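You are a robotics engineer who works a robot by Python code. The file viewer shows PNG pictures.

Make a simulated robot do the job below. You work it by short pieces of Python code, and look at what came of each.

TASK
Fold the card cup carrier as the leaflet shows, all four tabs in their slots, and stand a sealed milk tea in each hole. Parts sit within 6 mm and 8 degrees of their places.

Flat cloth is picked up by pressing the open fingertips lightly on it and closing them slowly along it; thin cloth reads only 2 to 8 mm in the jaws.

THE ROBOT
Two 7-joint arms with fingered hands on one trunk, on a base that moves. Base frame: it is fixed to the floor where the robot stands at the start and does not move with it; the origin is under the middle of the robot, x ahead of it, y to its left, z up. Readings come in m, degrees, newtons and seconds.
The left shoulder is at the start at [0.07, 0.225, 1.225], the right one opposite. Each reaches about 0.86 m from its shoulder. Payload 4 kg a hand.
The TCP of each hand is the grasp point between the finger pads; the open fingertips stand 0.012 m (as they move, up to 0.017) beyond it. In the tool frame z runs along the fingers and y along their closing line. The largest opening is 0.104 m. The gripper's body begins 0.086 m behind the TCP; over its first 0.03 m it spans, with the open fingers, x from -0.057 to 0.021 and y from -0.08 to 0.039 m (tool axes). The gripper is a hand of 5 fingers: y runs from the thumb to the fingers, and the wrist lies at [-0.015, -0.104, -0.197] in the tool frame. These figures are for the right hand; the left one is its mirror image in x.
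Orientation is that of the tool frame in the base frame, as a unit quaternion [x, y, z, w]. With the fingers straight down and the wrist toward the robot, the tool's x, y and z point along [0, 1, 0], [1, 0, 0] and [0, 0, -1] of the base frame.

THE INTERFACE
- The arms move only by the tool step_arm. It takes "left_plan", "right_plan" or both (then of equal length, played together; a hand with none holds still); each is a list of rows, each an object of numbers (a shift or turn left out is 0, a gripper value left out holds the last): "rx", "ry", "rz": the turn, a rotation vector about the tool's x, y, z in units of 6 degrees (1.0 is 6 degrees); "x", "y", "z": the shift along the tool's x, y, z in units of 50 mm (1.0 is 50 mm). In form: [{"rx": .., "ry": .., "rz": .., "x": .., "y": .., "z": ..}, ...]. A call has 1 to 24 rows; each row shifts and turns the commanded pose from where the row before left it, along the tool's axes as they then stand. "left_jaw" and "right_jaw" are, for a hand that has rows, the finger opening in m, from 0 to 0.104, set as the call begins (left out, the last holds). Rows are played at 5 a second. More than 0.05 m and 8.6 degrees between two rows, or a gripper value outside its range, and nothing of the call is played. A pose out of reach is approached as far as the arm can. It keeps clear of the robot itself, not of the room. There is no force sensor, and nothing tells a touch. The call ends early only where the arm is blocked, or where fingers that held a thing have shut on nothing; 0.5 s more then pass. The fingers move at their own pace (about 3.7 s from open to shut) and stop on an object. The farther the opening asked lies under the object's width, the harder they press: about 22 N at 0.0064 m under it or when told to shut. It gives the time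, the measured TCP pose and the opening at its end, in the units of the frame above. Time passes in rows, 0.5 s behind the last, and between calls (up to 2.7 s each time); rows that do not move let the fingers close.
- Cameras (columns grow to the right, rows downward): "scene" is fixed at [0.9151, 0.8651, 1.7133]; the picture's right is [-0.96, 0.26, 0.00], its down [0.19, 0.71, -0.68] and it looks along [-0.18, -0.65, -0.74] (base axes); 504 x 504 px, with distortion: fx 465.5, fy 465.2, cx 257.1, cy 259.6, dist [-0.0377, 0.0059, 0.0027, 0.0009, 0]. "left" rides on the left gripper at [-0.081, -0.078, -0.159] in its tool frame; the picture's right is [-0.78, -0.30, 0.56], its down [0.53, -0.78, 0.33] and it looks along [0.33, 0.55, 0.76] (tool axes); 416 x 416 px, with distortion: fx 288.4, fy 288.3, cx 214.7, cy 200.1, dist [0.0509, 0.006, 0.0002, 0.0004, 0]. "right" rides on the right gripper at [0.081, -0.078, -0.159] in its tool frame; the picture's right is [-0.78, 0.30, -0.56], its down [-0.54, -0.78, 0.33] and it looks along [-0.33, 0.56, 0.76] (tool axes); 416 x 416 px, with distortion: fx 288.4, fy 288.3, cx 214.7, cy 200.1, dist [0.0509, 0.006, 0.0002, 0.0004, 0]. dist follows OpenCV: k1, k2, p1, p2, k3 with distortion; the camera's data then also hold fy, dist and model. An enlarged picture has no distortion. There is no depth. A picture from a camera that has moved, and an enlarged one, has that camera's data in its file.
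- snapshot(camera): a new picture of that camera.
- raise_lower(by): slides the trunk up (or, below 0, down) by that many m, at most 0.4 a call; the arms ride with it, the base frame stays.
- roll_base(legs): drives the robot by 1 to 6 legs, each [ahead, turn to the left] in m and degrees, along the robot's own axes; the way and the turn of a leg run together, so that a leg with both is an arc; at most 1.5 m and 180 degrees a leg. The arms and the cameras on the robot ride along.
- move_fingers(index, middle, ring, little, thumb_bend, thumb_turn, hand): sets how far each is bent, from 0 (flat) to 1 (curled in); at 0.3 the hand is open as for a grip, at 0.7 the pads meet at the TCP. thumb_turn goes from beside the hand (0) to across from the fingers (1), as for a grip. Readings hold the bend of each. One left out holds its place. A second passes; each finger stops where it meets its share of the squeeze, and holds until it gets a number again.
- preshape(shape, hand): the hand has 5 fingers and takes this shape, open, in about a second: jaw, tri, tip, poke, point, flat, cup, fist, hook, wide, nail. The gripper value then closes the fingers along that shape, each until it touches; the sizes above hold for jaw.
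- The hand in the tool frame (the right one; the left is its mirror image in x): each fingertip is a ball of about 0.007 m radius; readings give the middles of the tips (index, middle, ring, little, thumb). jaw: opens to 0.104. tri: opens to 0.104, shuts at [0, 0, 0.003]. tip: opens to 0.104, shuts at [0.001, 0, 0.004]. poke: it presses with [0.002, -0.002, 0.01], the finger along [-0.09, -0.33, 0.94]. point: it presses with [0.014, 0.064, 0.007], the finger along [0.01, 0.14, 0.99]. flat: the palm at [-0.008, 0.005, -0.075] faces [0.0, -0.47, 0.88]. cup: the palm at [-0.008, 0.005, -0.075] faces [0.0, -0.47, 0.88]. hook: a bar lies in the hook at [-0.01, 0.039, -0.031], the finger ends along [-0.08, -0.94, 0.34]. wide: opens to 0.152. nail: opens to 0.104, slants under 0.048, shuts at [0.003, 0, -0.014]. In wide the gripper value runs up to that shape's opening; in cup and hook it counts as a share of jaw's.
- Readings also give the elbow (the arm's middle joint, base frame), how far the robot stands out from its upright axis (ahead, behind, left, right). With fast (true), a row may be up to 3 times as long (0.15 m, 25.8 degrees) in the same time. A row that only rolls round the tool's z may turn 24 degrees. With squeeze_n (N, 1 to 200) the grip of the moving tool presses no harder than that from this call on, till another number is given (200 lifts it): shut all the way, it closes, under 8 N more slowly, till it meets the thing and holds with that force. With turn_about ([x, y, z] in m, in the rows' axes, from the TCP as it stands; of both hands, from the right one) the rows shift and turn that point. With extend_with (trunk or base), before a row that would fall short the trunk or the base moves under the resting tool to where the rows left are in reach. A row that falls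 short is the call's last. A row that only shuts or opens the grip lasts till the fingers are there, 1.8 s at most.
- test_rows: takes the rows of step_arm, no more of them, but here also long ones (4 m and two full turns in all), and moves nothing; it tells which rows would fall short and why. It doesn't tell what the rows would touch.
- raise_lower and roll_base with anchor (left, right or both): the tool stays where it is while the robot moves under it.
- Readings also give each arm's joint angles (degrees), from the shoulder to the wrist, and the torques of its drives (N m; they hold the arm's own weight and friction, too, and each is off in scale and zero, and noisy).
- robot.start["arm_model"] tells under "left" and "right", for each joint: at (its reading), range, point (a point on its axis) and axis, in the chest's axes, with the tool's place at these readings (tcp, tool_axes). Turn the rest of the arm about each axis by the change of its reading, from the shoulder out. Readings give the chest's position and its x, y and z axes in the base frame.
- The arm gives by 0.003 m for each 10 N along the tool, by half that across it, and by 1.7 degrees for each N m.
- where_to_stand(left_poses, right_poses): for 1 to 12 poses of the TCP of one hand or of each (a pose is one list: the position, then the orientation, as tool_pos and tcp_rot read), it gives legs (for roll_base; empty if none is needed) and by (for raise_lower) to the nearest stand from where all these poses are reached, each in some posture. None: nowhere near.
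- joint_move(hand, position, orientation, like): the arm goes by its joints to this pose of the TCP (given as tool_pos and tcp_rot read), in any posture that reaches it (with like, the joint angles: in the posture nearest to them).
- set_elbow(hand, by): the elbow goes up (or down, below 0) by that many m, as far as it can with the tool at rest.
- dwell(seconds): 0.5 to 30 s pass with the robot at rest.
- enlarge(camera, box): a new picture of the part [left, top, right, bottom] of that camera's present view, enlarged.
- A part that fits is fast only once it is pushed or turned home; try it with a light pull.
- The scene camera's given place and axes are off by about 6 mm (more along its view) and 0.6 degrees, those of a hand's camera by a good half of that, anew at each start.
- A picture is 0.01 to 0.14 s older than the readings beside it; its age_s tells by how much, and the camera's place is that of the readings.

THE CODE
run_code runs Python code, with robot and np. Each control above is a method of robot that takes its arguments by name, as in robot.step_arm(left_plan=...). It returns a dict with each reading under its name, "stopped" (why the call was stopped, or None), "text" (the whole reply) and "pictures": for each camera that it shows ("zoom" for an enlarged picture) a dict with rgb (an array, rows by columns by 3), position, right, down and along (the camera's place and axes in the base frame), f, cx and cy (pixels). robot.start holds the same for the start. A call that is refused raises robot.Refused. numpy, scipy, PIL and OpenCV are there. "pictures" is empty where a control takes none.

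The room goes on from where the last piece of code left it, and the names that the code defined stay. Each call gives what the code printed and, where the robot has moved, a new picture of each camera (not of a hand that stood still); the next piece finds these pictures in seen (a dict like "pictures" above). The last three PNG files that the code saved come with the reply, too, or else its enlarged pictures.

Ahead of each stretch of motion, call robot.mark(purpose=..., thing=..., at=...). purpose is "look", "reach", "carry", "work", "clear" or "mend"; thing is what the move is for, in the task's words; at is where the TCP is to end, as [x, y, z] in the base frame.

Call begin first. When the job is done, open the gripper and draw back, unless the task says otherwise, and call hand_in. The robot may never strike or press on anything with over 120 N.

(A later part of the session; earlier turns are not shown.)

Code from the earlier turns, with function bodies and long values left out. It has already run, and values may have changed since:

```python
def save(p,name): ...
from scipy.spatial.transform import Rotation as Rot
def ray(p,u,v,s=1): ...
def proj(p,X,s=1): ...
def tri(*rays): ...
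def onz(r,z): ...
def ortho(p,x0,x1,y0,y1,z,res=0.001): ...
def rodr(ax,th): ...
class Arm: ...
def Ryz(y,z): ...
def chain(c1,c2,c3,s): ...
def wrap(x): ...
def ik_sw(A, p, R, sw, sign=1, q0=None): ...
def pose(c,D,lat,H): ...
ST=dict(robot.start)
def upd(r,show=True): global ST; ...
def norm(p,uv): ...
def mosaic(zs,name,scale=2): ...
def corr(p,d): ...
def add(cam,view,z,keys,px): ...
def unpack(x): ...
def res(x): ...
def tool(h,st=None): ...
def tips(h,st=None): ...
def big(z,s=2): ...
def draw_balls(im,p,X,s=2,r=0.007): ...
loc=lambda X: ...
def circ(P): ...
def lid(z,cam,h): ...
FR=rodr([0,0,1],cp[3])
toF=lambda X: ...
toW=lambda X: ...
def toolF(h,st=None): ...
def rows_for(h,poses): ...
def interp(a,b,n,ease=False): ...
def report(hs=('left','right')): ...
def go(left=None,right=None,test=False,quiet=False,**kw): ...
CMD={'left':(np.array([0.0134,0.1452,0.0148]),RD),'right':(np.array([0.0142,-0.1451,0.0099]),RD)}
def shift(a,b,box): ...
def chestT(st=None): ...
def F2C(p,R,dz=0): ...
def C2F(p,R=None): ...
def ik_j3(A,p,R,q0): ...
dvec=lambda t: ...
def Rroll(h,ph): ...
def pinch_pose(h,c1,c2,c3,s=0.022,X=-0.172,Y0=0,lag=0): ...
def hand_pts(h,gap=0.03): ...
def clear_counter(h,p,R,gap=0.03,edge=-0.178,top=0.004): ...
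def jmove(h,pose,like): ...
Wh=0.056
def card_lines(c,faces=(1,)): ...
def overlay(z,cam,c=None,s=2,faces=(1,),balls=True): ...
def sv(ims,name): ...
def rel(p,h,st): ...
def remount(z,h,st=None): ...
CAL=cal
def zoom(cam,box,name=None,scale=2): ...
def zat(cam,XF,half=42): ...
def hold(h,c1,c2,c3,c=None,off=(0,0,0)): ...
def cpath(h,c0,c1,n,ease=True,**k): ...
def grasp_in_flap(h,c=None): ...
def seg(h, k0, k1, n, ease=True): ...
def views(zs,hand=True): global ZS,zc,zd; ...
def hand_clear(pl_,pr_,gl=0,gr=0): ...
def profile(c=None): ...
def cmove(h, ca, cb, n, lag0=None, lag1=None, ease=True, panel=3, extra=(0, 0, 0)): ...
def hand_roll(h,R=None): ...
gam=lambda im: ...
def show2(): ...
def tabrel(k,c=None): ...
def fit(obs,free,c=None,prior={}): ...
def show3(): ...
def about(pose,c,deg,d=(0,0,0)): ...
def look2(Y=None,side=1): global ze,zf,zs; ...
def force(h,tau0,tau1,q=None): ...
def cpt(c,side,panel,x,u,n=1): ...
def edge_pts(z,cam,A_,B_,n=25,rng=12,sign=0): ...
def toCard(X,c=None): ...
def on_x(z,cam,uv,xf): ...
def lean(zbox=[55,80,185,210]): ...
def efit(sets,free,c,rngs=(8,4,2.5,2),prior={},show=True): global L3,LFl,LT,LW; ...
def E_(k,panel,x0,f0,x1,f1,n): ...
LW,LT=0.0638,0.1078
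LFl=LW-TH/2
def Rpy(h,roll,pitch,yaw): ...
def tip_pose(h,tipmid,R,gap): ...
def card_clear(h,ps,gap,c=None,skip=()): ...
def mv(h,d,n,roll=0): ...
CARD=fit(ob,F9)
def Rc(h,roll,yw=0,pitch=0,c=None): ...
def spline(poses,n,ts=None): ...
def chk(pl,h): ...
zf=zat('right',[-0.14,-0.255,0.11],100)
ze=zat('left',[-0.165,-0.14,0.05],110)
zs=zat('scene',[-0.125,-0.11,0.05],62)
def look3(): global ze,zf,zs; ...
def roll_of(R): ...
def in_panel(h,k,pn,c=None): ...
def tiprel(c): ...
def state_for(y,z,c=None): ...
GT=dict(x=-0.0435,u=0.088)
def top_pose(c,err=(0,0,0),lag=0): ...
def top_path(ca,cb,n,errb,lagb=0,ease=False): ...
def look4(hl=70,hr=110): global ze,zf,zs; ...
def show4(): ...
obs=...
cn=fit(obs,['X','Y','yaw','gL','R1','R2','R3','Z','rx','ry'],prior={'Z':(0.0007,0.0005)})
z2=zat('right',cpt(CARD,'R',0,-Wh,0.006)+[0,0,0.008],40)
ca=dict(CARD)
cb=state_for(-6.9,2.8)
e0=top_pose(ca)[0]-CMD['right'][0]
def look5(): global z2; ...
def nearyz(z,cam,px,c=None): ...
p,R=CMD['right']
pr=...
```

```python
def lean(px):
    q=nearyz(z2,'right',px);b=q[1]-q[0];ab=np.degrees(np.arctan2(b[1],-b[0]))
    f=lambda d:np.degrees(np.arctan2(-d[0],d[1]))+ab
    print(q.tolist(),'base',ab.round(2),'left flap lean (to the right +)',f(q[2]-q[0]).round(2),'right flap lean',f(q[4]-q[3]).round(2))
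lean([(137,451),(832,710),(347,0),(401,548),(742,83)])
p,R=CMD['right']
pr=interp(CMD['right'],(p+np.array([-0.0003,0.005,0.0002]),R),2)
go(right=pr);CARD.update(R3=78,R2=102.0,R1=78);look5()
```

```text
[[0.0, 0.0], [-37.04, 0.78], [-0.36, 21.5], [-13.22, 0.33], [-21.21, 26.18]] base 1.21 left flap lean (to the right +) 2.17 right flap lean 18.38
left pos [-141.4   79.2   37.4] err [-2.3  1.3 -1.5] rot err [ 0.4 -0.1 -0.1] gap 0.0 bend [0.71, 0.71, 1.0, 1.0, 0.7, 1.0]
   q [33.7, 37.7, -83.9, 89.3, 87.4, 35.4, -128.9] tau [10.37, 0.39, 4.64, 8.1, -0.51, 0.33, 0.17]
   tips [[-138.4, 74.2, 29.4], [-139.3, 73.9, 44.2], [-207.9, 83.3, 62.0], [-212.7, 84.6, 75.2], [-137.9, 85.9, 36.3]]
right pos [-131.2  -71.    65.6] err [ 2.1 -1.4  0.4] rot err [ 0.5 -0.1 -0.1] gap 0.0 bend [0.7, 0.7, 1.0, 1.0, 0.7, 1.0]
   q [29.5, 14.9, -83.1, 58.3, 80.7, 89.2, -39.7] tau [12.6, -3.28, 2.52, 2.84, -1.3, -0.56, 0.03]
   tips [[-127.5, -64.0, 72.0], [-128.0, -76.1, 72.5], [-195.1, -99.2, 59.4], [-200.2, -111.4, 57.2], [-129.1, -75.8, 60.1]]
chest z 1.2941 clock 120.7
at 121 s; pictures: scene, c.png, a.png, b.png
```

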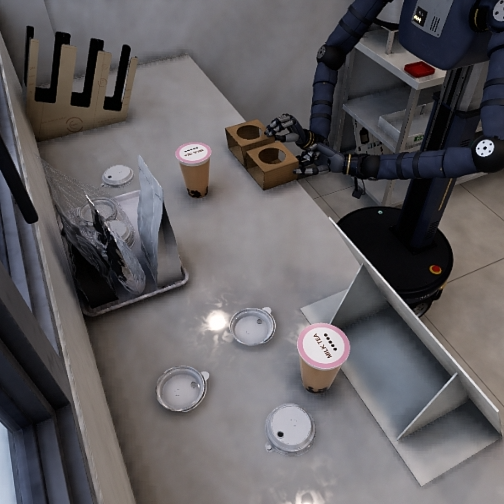

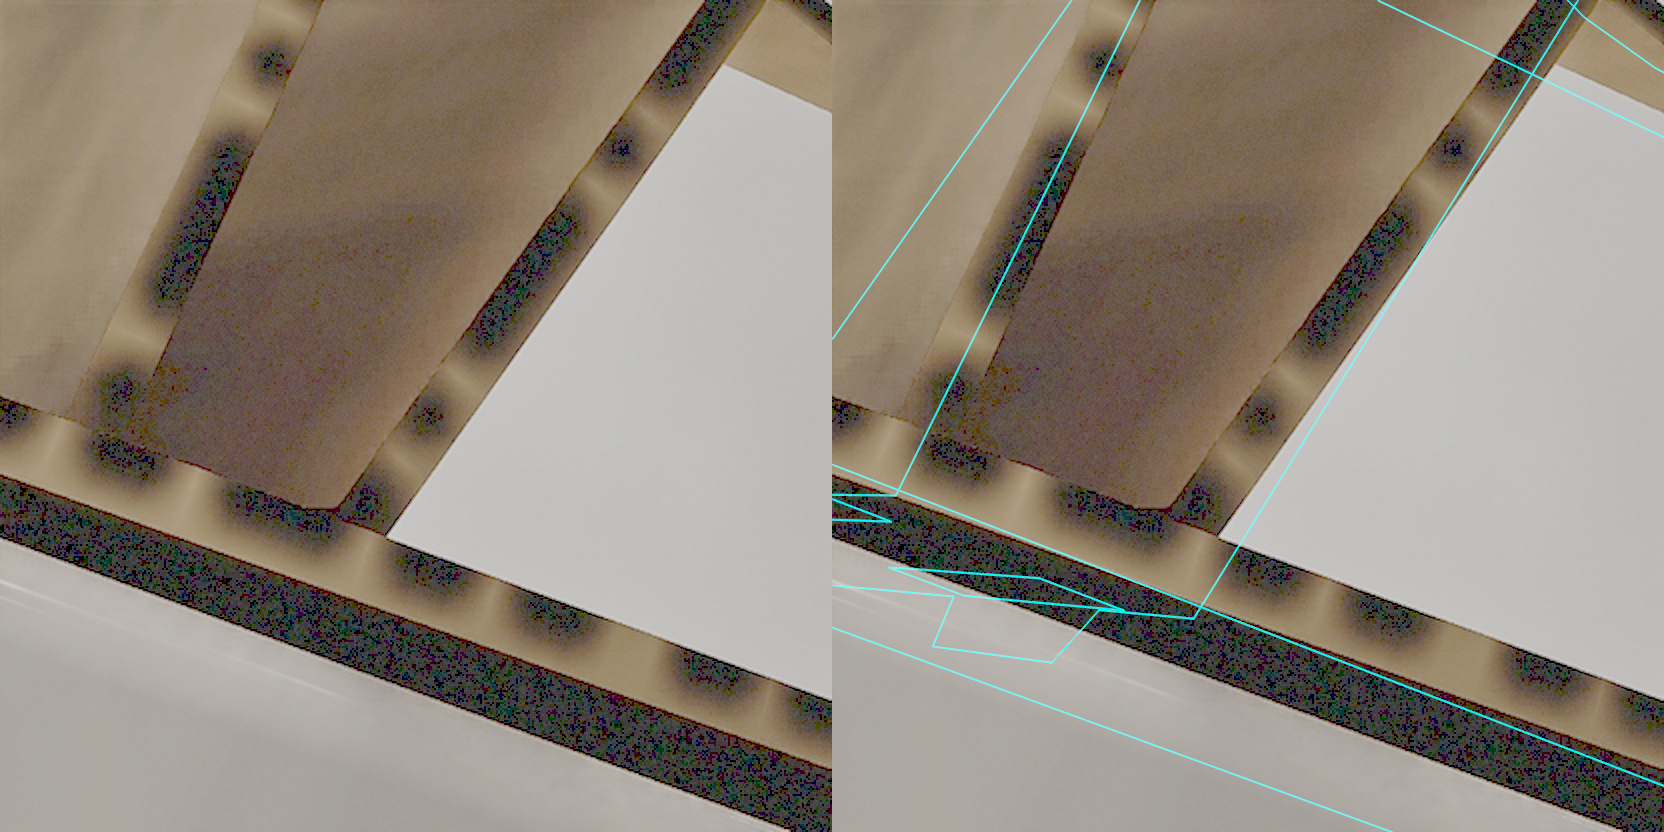

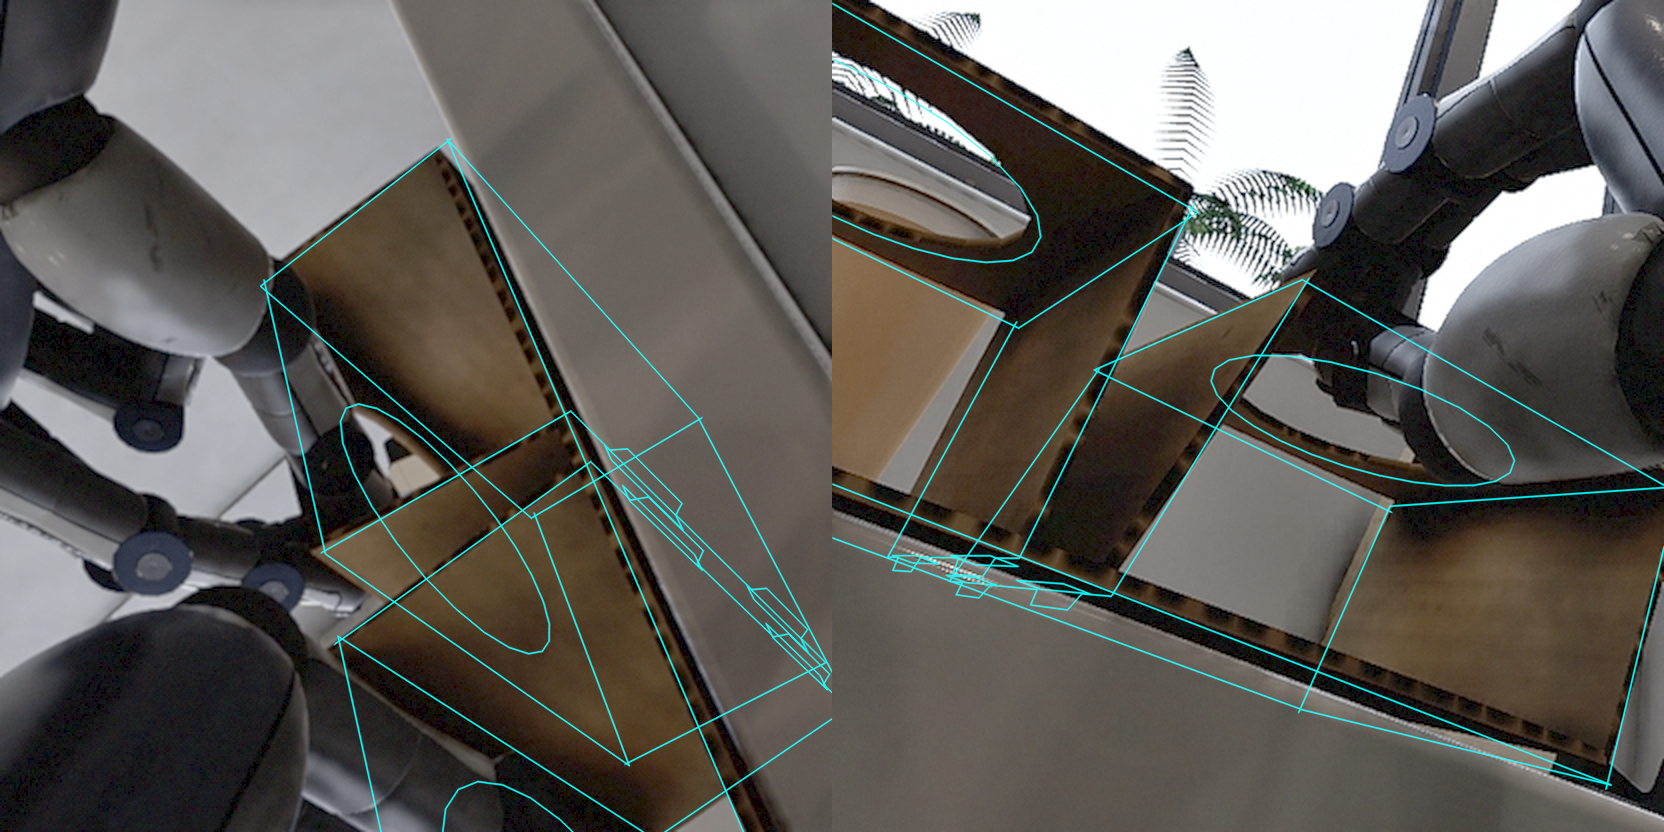

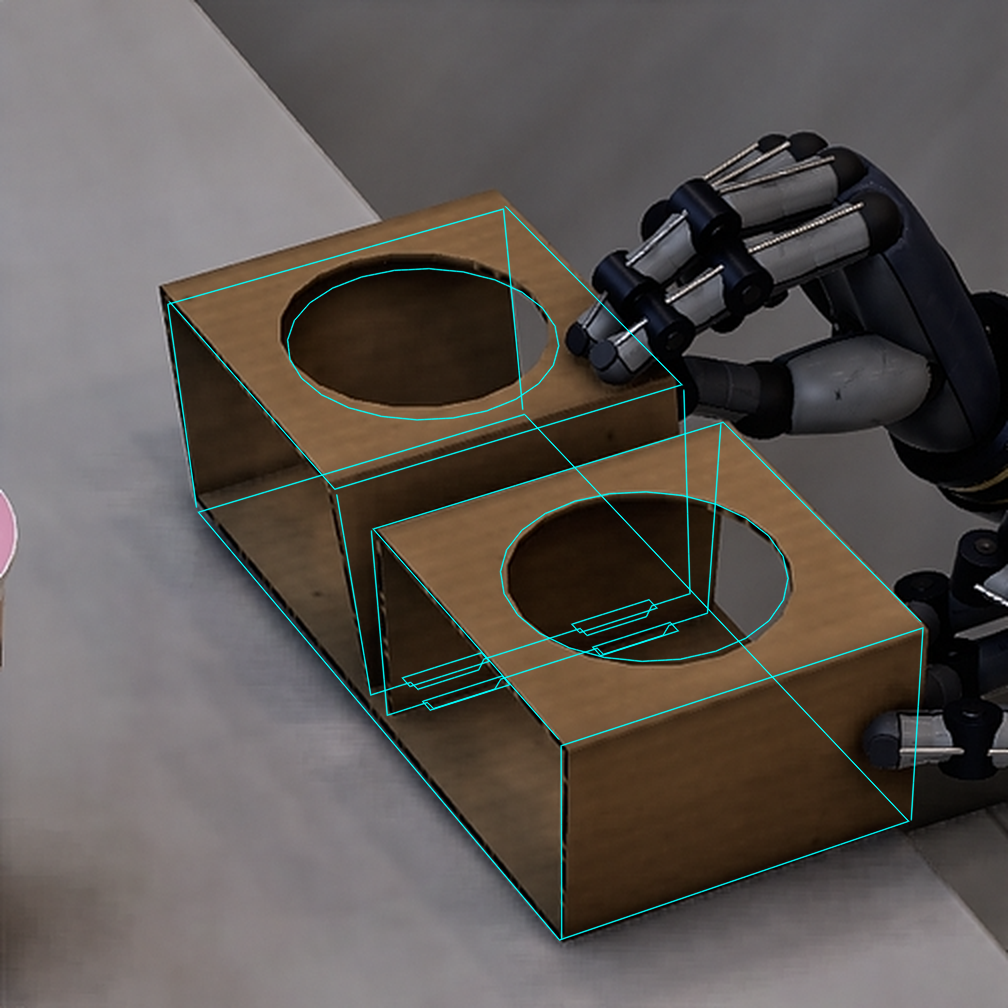

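```python
lean([(122,443),(832,699),(324,0),(386,538),(722,66)])
tA=[13.54, -1.01, 4.41, 2.04, -0.66, 0.5, -0.1];tB=[13.0, -1.47, 3.78, 2.5, -0.89, 0.2, -0.02];tC=ST['right_joint torques']
print(force('right',tA,tB),force('right',tB,tC))
l0=[10.47, 1.84, 5.73, 5.91, -0.32, 1.23, 0.11]
for l in([9.86, 1.78, 4.23, 5.69, -0.17, 0.14, 0.18],[9.34, 2.5, 4.49, 4.97, -0.09, 0.57, 0.24],[9.08, 2.35, 4.51, 5.25, -0.07, 0.48, 0.2],[9.79, 1.59, 5.09, 6.88, -0.33, 0.61, 0.15],ST['left_joint torques']): print(force('left',l0,l))
z3=zat('left',cpt(CARD,'R',0,-Wh,0.0)+[0,0,0.01],35);sv([gam(gam(big(z3)))],'a.png')
```

```text
[[0.0, 0.0], [-38.18, 1.01], [-0.36, 21.08], [-13.32, 0.36], [-21.24, 26.51]] base 1.52 left flap lean (to the right +) 2.49 right flap lean 18.37
[-1.1  1.  -0.4] [ 0.8  3.7 -1.6]
[ 0.2 -1.2 -2.5]
[ 0.1  0.3 -2.9]
[-0.6  0.2 -2.7]
[-2.7 -0.2  0.6]
[-3.4 -2.1  1.8]
at 121 s; pictures: a.png
```

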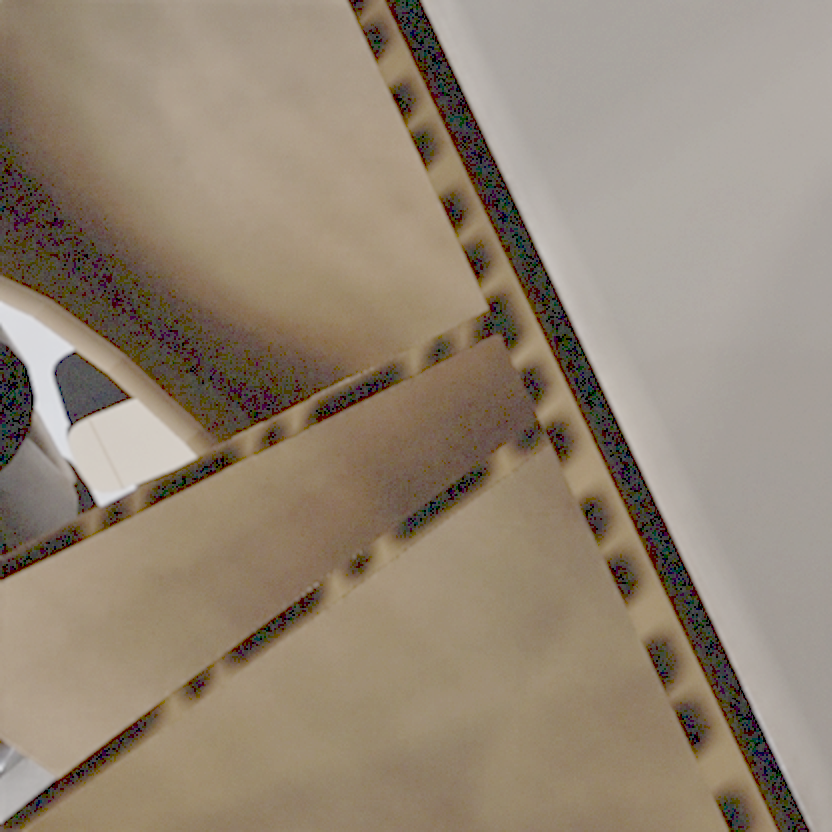

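```python
_hp=hand_pts if '_hp' not in globals() else _hp
def hand_pts(h,gap=0.03):
    E=np.array([(0.035,-0.076,-0.162,.012),(0.055,-0.077,-0.163,.012),(-0.015,-0.083,-0.169,.043)])
    if h=='left':E[:,0]*=-1
    return np.vstack([_hp(h,gap),E])
CARD.update(R3=71.5,R2=108,R1=72.3,Y=-0.031)
sts=[{**CARD,'R3':a,'R2':b} for a,b in((71.5,108),(62,100),(55,88),(48,75),(40,60),(55,65),(68,72),(76,80),(83,87),(90,90))]
RP=[top_pose(s) for s in sts];s=sts[4]
RP+=[(cpt(s,'R',2,x,u,8),Rc('right',100)) for x in(-0.05,-0.078) for u in(0.05,0.13)]
res=[]
for roll in(180,190,200,210,225):
  for pitch in(35,45,55,65,75):
    for yw in(-20,-35,-50,-65):
      R=Rc('left',roll,yw,pitch);P=tip_pose('left',cpt(CARD,'L',2,-0.040,LT-0.024,-1)+[0,0,0.0085],R,0.03)
      hc=min(hand_clear(P,b,0.03,0.02)[0] for b in RP);cc=card_clear('left',P,0.03,{**CARD,'gR':0},skip=(0,1))
      res.append((hc,roll,pitch,yw,cc,round(np.degrees(Rot.from_matrix(R.T@CMD['left'][1]).magnitude())),round(R[2,0]*18,1)))
for r in sorted(res,reverse=True):
    if r[0]>0.002 and r[4][0][0]>0.002: print(r)
```

```text
(0.021, 180, 35, -65, ((0.0041, 'L2', 9), (0.0288, 10)), 93, np.float64(-0.0))
(0.018, 180, 45, -65, ((0.0052, 'L2', 11), (0.0363, 2)), 91, np.float64(-0.0))
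(0.017, 200, 35, -50, ((0.005, 'L2', 11), (0.0314, 10)), 77, np.float64(5.0))
(0.017, 190, 35, -50, ((0.0083, 'L2', 9), (0.0298, 10)), 83, np.float64(2.6))
(0.017, 180, 35, -50, ((0.0042, 'L2', 9), (0.031, 10)), 91, np.float64(-0.0))
(0.015, 200, 45, -50, ((0.0028, 'L2', 10), (0.0382, 2)), 77, np.float64(4.4))
(0.015, 190, 45, -50, ((0.0078, 'L2', 10), (0.0368, 2)), 83, np.float64(2.2))
(0.015, 180, 45, -50, ((0.012, 'L2', 9), (0.0364, 2)), 90, np.float64(-0.0))
(0.013, 210, 35, -35, ((0.0081, 'L2', 10), (0.035, 10)), 67, np.float64(7.4))
(0.013, 180, 55, -50, ((0.0083, 'L2', 2), (0.0429, 2)), 90, np.float64(-0.0))
(0.012, 190, 55, -50, ((0.0033, 'L2', 10), (0.0428, 2)), 84, np.float64(1.8))
(0.011, 200, 45, -35, ((0.0092, 'L2', 10), (0.0382, 2)), 76, np.float64(4.4))
(0.011, 180, 65, -50, ((0.0048, 'L2', 2), (0.0501, 2)), 91, np.float64(-0.0))
(0.01, 200, 55, -35, ((0.0052, 'L2', 2), (0.0441, 2)), 79, np.float64(3.5))
(0.01, 190, 65, -35, ((0.0066, 'L2', 2), (0.0508, 2)), 88, np.float64(1.3))
(0.01, 180, 75, -50, ((0.0042, 'L2', 2), (0.0577, 2)), 93, np.float64(-0.0))
(0.009, 190, 75, -35, ((0.0069, 'L2', 2), (0.0584, 2)), 92, np.float64(0.8))
(0.008, 210, 75, -20, ((0.004, 'L2', 2), (0.0593, 2)), 87, np.float64(2.3))
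(0.007, 210, 65, -20, ((0.003, 'L2', 2), (0.0525, 2)), 81, np.float64(3.8))
(0.007, 180, 75, -35, ((0.012, 'L2', 2), (0.0594, 2)), 98, np.float64(-0.0))
(0.004, 200, 35, -35, ((0.0128, 'L2', 9), (0.0326, 10)), 74, np.float64(5.0))
(0.003, 225, 35, -20, ((0.0021, 'L2', 10), (0.0419, 2)), 55, np.float64(10.4))
(0.003, 200, 75, -20, ((0.0095, 'L2', 2), (0.0595, 2)), 92, np.float64(1.6))
(0.003, 190, 55, -35, ((0.0089, 'L2', 2), (0.0435, 2)), 85, np.float64(1.8))
at 121 s; pictures: none, as the robot has not moved
```

```python
GH=0.04
RH=Rc('left',184,-48,50)
PH=tip_pose('left',cpt(CARD,'L',2,-0.041,LT-0.027,-1)+[0,0,0.0085],RH,GH)
print(PH[0],card_clear('left',PH,GH,skip=(0,1)),card_clear('left',(PH[0]-[0,0,0.004],RH),GH,skip=(0,1)),[hand_clear(PH,b,GH,0.02) for b in RP])
p0,R0=CMD['left'];I=interp(CMD['left'],PH,10)
pl=[CMD['left']]*2+spline([CMD['left'],(p0+[-0.030,0,0.002],I[0][1]),(np.array([-0.178,0.05,0.062]),I[5][1]),(PH[0]+[-0.022,0.008,0.013],I[8][1]),(PH[0]+[-0.002,0,0.009],RH),(PH[0]+[0,0,0.002],RH)],18,[0,2.5,9,13.5,16.5,18])
chk(pl,'left')
pr=mv('right',[0,-0.006,-0.0022],2);pr=pr+[pr[-1]]*18
for i,a in enumerate(pl): g=min(GH,0.0056*(i+1));print((a[0]*1000).round(),hand_clear(a,pr[-1],g,0)[0],card_clear('left',a,g))
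go(left=pl,right=pr,test=True)
```

```text
[-0.1465  0.016   0.0612] ((0.0138, 'L2', 9), (0.0341, 2)) ((0.0098, 'L2', 9), (0.0302, 2)) [(0.036, (np.int64(3), np.int64(3))), (0.057, (np.int64(0), np.int64(10))), (0.044, (np.int64(20), np.int64(20))), (0.069, (np.int64(20), np.int64(20))), (0.094, (np.int64(20), np.int64(19))), (0.071, (np.int64(20), np.int64(20))), (0.029, (np.int64(20), np.int64(20))), (0.041, (np.int64(0), np.int64(10))), (0.033, (np.int64(3), np.int64(0))), (0.016, (np.int64(3), np.int64(3))), (0.105, (np.int64(20), np.int64(19))), (0.075, (np.int64(20), np.int64(19))), (0.111, (np.int64(20), np.int64(19))), (0.082, (np.int64(20), np.int64(19)))]
left max step mm 0.0153 deg 7.5
[-139.   78.   39.] 0.07 ((-0.0002, 'L1', 2), (0.018, 3))
[-139.   78.   39.] 0.07 ((0.0025, 'L1', 2), (0.018, 3))
[-154.   78.   39.] 0.06 ((0.0061, 'L1', 2), (0.0229, 0))
[-166.   78.   40.] 0.055 ((0.0107, 'L2', 1), (0.0274, 0))
[-170.   78.   42.] 0.056 ((0.0117, 'L2', 1), (0.0317, 0))
[-173.   76.   44.] 0.06 ((0.0111, 'L2', 1), (0.0362, 2))
[-175.   72.   47.] 0.067 ((0.0103, 'L2', 1), (0.038, 2))
[-176.   67.   51.] 0.07 ((0.0102, 'L2', 1), (0.0404, 2))
[-177.   61.   55.] 0.064 ((0.0102, 'L2', 1), (0.0431, 2))
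[-178.   55.   59.] 0.061 ((0.011, 'L2', 1), (0.0458, 2))
[-178.   50.   62.] 0.059 ((0.0121, 'L2', 1), (0.0481, 2))
[-177.   44.   65.] 0.055 ((0.0131, 'L2', 1), (0.0502, 2))
[-176.   38.   69.] 0.05 ((0.0142, 'L2', 1), (0.0522, 2))
[-173.   31.   72.] 0.046 ((0.0152, 'L2', 1), (0.0537, 2))
[-170.   26.   74.] 0.043 ((0.0158, 'L2', 1), (0.0541, 2))
[-166.   22.   74.] 0.042 ((0.0152, 'L2', 1), (0.0526, 2))
[-158.   19.   73.] 0.042 ((0.0123, 'L2', 0), (0.0487, 2))
[-151.   16.   71.] 0.04 ((0.0107, 'L2', 0), (0.0448, 2))
[-148.   16.   68.] 0.04 ((0.008, 'L2', 0), (0.0414, 2))
[-147.   16.   63.] 0.039 ((0.0027, 'L2', 0), (0.036, 2))
every row is in reach
left fingertips at the last pose, as now bent (base frame): [[0.528, -0.226, 0.923], [0.537, -0.214, 0.923], [0.507, -0.17, 0.971], [0.511, -0.158, 0.975], [0.525, -0.214, 0.915]]
right fingertips at the last pose, as now bent (base frame): [[0.562, -0.294, 0.929], [0.564, -0.308, 0.93], [0.502, -0.342, 0.917], [0.5, -0.354, 0.916], [0.563, -0.307, 0.918]]
at 121 s; pictures: scene
```

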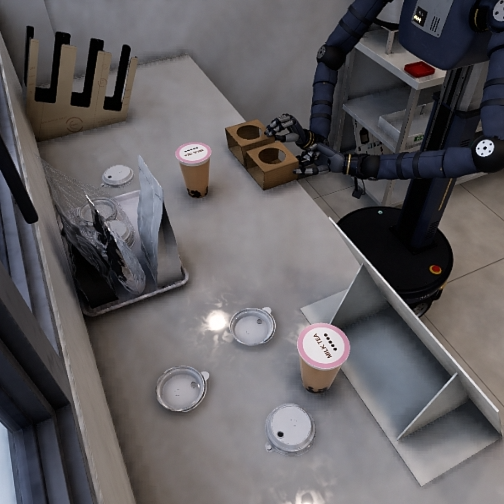

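```python
PH=tip_pose('left',cpt(CARD,'L',2,-0.0425,LT-0.0225,-1)+[0,0,0.0085],RH,GH)
pl=[CMD['left']]*3+spline([CMD['left'],(p0+[-0.030,0,0.002],I[0][1]),(np.array([-0.178,0.05,0.062]),I[5][1]),(PH[0]+[-0.022,0.008,0.013],I[8][1]),(PH[0]+[-0.002,0,0.009],RH),(PH[0]+[0,0,0.003],RH)],17,[0,2.5,9,13.5,16.5,18])
chk(pl,'left')
robot.mark(purpose='mend',thing='left cell of the card cup carrier (hold it down)',at=toW(PH[0]).tolist())
go(left=pl,right=pr,left_jaw=GH)
in_panel('left','L',2);in_panel('right','R',2)
def look6():
    global zs,ze,zf,z2
    m=cpt(CARD,'R',0,-0.056,0.02,0)+np.array([0,0,0.03])
    zf=zat('right',m,130);ze=zat('left',m+np.array([0.02,0,0]),120);zs=zat('scene',[CARD['X'],-0.05,0.04],48)
    z2=zat('right',cpt(CARD,'R',0,-Wh,0.006)+[0,0,0.008],40);sv([gam(gam(big(z2))),gam(gam(overlay(z2,'right',balls=False)))],'c.png');show4()
look6()
```

```text
left max step mm 0.0161 deg 8.0
left pos [-149.    11.3   64.2] err [-1.2 -0.2  0. ] rot err [ 0.2 -0.2 -0.1] gap 0.0415 bend [0.55, 0.55, 0.95, 0.96, 0.53, 1.0]
   q [39.9, 38.0, -74.1, 95.7, 144.4, 8.6, -95.6] tau [12.02, 1.61, 7.22, 6.25, -0.21, 0.02, 0.02]
   tips [[-141.2, -12.6, 77.8], [-127.4, -0.9, 79.2], [-158.4, 56.9, 102.5], [-154.1, 68.0, 108.0], [-161.2, 26.5, 44.0]]
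right pos [-131.4  -74.3   63.6] err [1.9 1.3 0.6] rot err [ 0.2 -0.  -0.1] gap 0.0 bend [0.7, 0.7, 1.0, 1.0, 0.7, 1.0]
   q [29.4, 15.2, -83.0, 58.2, 80.4, 89.1, -39.3] tau [12.99, -0.51, 5.07, 2.25, -0.47, 0.74, -0.07]
   tips [[-128.2, -66.1, 68.9], [-127.6, -85.1, 68.6], [-195.3, -102.5, 57.6], [-200.4, -114.7, 55.5], [-128.2, -75.1, 57.6]]
chest z 1.2939 clock 125.2
left tips in panel [[-51.2, 90.9, -12.1], [-36.8, 80.0, -13.4], [-69.5, 51.1, 21.7]] tcp [-57.9  66.8   1.6]
right tips in panel [[-40.7, 101.4, -5.6], [-41.0, 82.4, -5.6], [-41.2, 92.3, 5.6]] tcp [-44.4  93.3  -0.5]
at 125 s; pictures: scene, left, c.png, a.png, b.png
```

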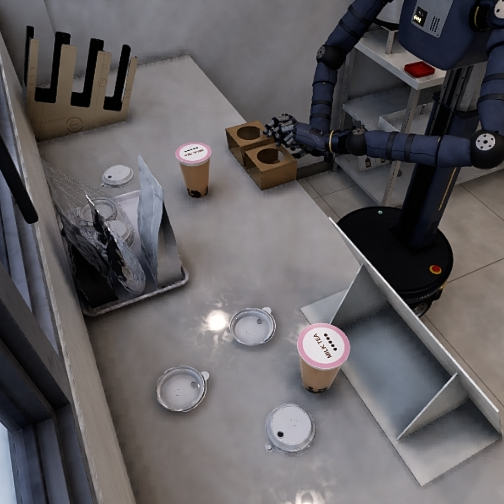

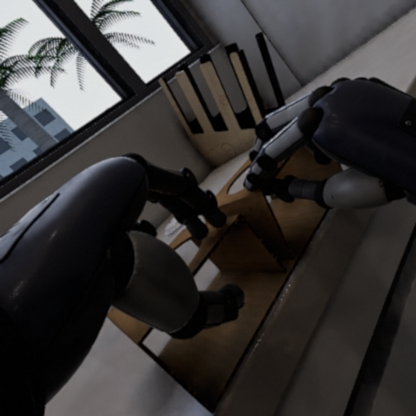

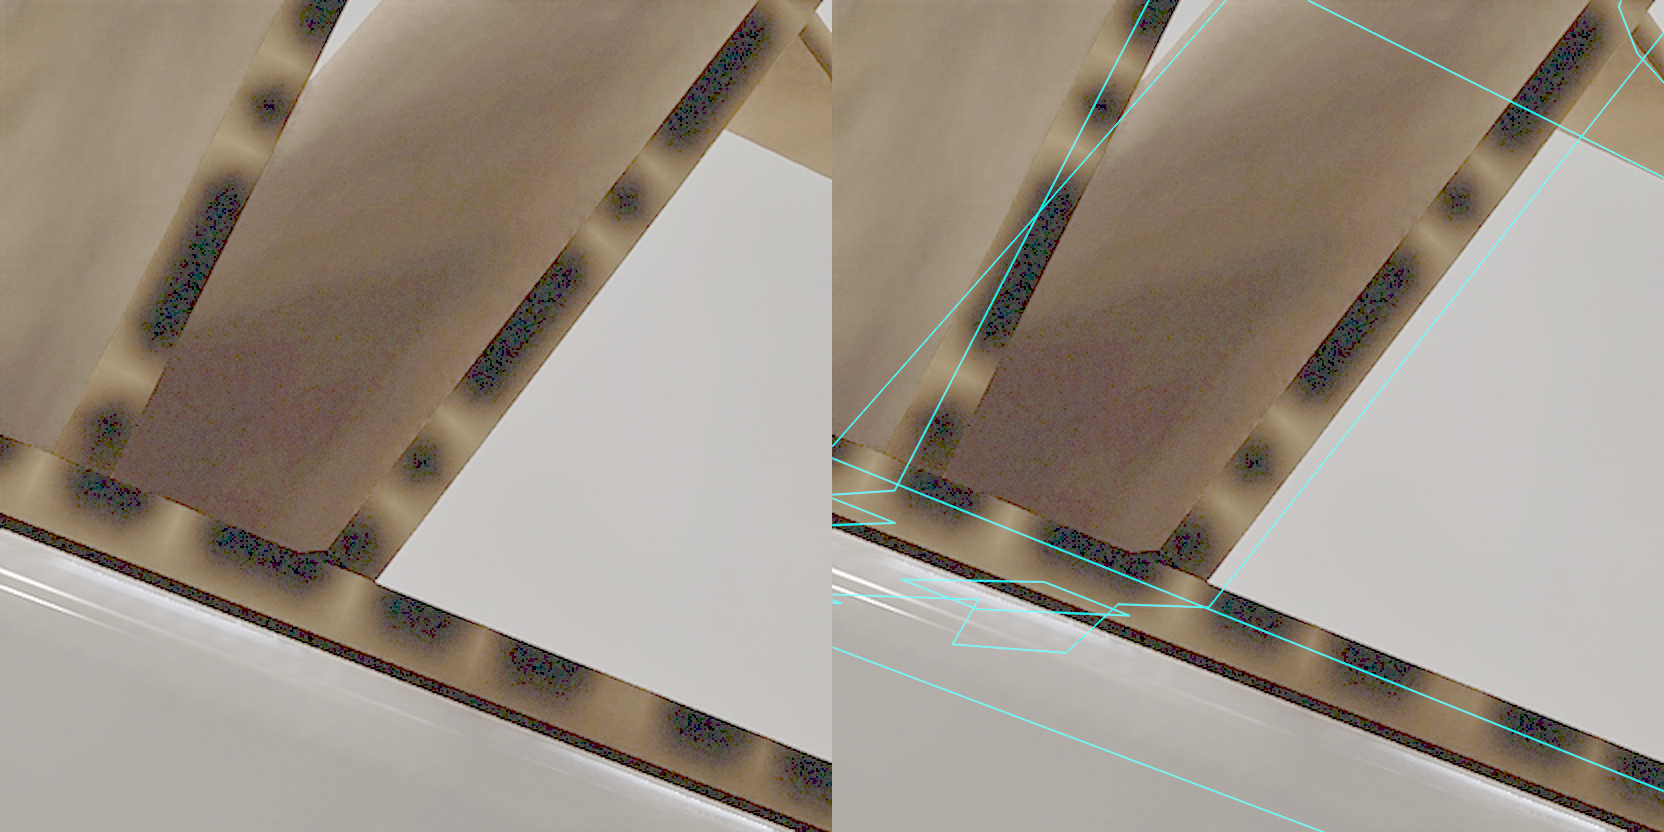

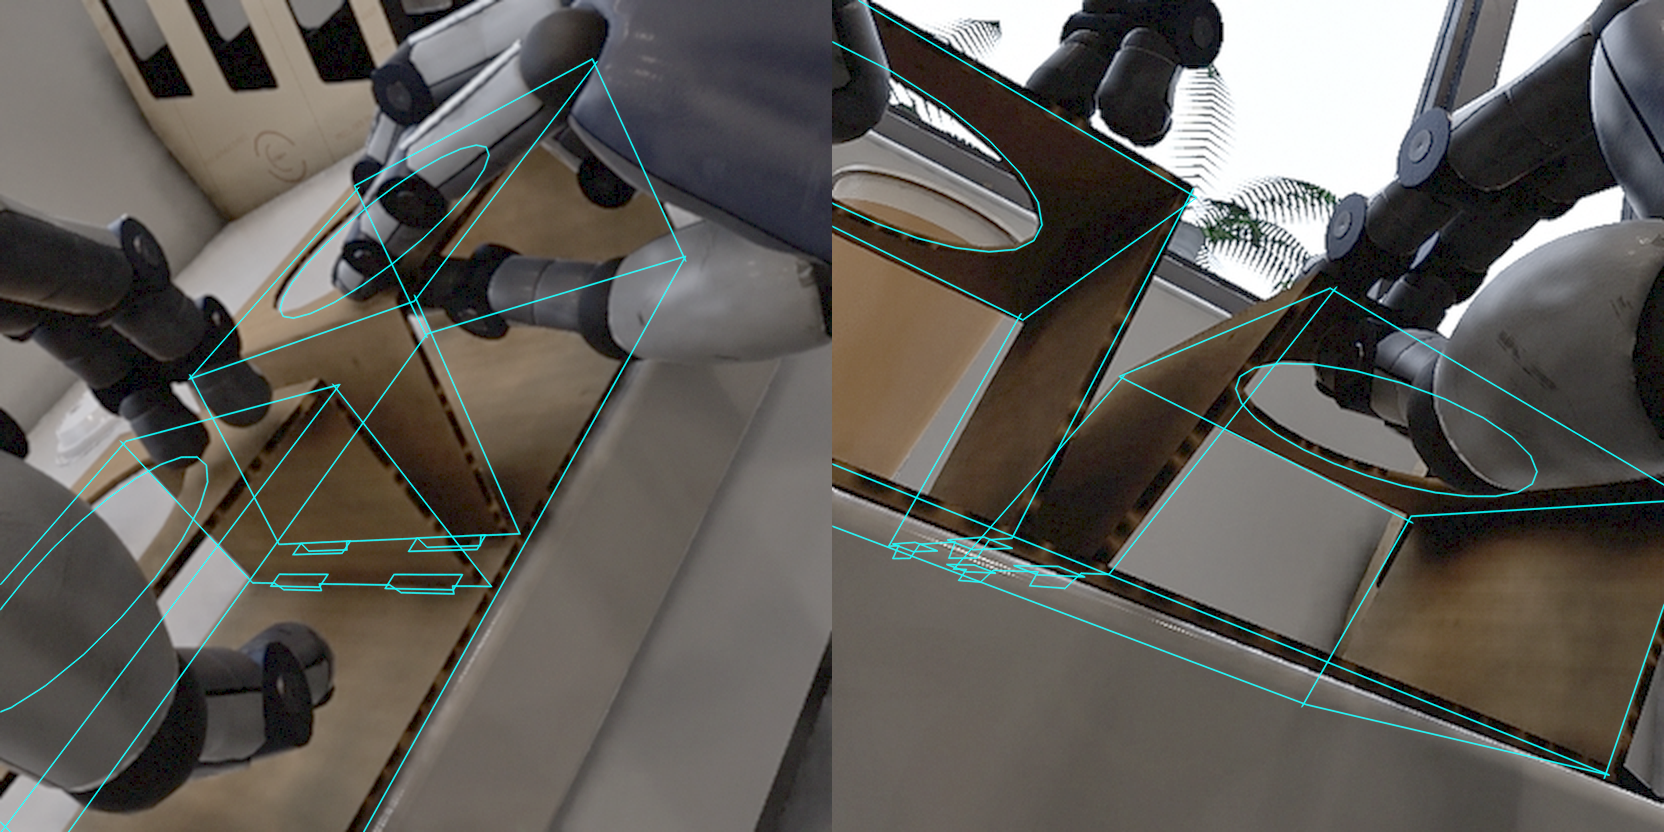

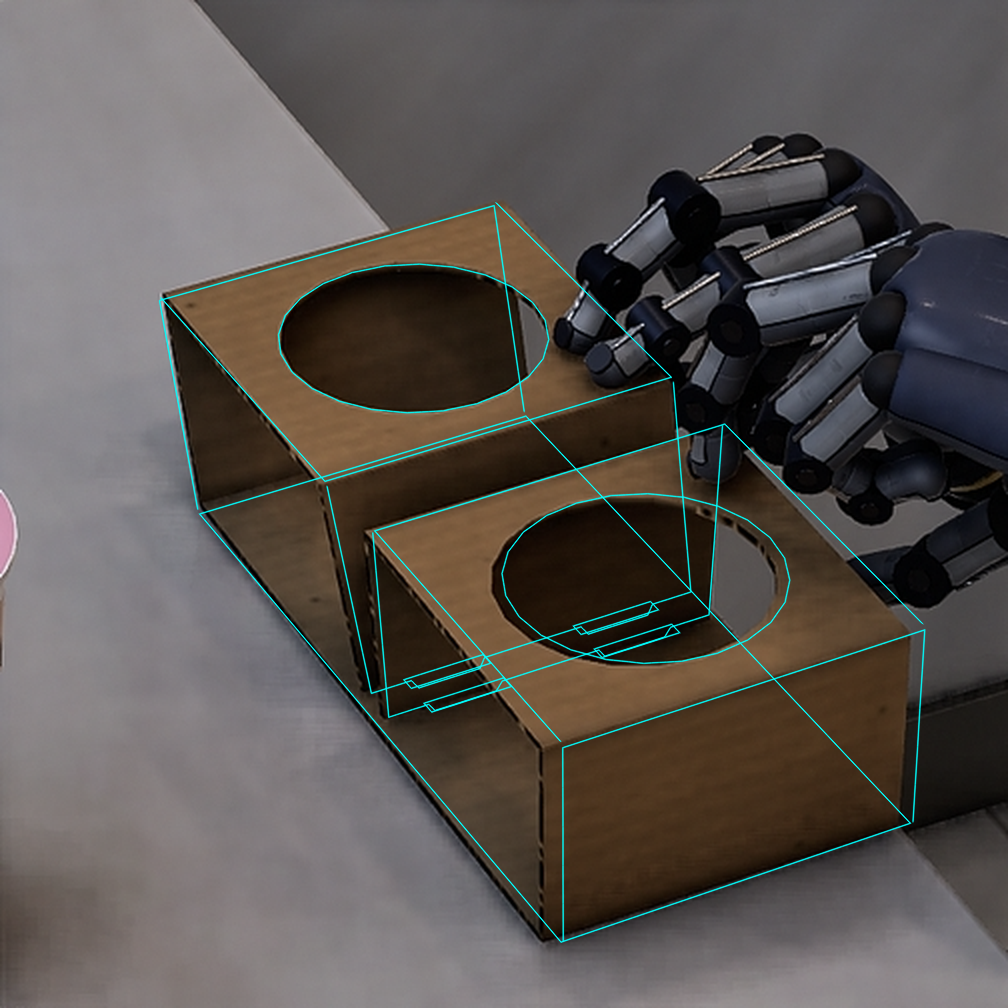

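```python
obs=[('scene',zs,('R',3,Wh,LFl,-1),(364,692)),('scene',zs,('R',3,Wh,0,-1),(320,480)),('scene',zs,('R',2,Wh,0,-1),(161,294)),('scene',zs,('R',2,-Wh,0,-1),(500,204)),('scene',zs,('R',1,Wh,0,-1),(199,511)),
('scene',zs,('L',1,Wh,0,-1),(544,938)),('scene',zs,('L',1,-Wh,0,-1),(899,826)),('scene',zs,('L',1,-Wh,LW,-1),(911,634)),('scene',zs,('L',1,Wh,LW,-1),(544,746)),('scene',zs,('L',2,Wh,LT,-1),(365,529)),
('left',ze,('L',2,-Wh,LT,-1),(322,379)),('left',ze,('L',3,-Wh,LFl),(482,584)),('left',ze,('R',3,-Wh,LFl),(511,534)),('right',z2,('R',3,-Wh,LFl),(374,581)),('right',z2,('L',3,-Wh,LFl,-1),(110,478))]
cn=fit(obs,['X','Y','yaw','gL','R1','R2','R3','Z','rx','ry'],prior={'Z':(0.001,0.0005)})
CARD.update(cn);CARD.update(Z=0.0007,rx=0,ry=0);in_panel('right','R',2);in_panel('left','L',2);print(tiprel(CARD))
tL0=ST['left_joint torques'];tR0=ST['right_joint torques']
p,R=CMD['left']
pl=[(p+[0.003,0.001,-0.002],R),(p+[0.0035,0.001,-0.006],R),(p+[0.0035,0.001,-0.010],R),(p+[0.0035,0.001,-0.013],R)]
robot.mark(purpose='mend',thing='left cell of the card cup carrier (hold it down)',at=toW(pl[-1][0]).tolist())
go(left=pl);print(force('left',tL0,ST['left_joint torques']));in_panel('left','L',2);look6()
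```

```text
{'X': -87.1, 'Y': -30.7, 'Z': 1.3, 'yaw': 1.1, 'rx': 0.7, 'ry': -0.2, 'L1': 91.6, 'L2': 88.7, 'L3': 90.1, 'R1': 70.5, 'R2': 109.6, 'R3': 69.9, 'gL': -1.6} res px [-9.  2. -2.  2.  1.  0.  0. -0.  1. -3.  1.  1.  2. -1.  1. -2. -0. -1.  1. -1. -4. -2.  3.  3.  4.  1. -0. -1. -0.  1.  1. -4.  0. -3.  1.  2. -2.] cam [-1.1149  0.0664 -0.8183  0.1656  0.6368 -0.5111]
right tips in panel [[-41.8, 101.6, -6.2], [-41.5, 82.6, -6.1], [-41.9, 92.5, 5.0]] tcp [-45.2  93.3  -1. ]
left tips in panel [[-53.7, 93.1, -12.1], [-39.6, 81.7, -13.5], [-72.9, 53.7, 21.7]] tcp [-61.   69.1   1.5]
[-5.98    0.5674]
left pos [-145.1   13.4   58.1] err [-0.7  0.9  6.9] rot err [-0.4 -0.8 -0.3] gap 0.0433 bend [0.54, 0.53, 0.95, 0.96, 0.53, 1.0]
   q [36.7, 36.7, -70.2, 93.6, 141.4, 5.8, -95.4] tau [7.78, 2.49, 3.08, 2.06, -0.12, 0.26, -0.1]
   tips [[-136.6, -10.5, 72.2], [-123.8, 0.1, 74.1], [-154.7, 59.4, 95.9], [-150.4, 70.5, 101.3], [-157.0, 28.4, 37.6]]
right pos [-131.6  -74.5   63.5] err [1.8 1.1 0.5] rot err [ 0.2 -0.   0.1] gap 0.0 bend [0.7, 0.7, 1.0, 1.0, 0.7, 1.0]
   q [29.4, 15.1, -83.0, 57.9, 80.5, 89.1, -39.1] tau [13.87, -1.31, 4.69, 3.37, -1.24, 1.18, -0.01]
   tips [[-128.2, -64.7, 68.8], [-127.6, -85.2, 68.5], [-195.4, -102.9, 57.5], [-200.4, -115.1, 55.4], [-128.3, -75.2, 57.5]]
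chest z 1.2933 clock 126.5
[  4.   -3.1 -12.4]
left tips in panel [[-49.1, 91.1, -6.5], [-36.1, 80.8, -8.4], [-68.7, 51.8, 28.1]] tcp [-57.   67.1   7.6]
at 126 s; pictures: scene, left, c.png, a.png, b.png
```

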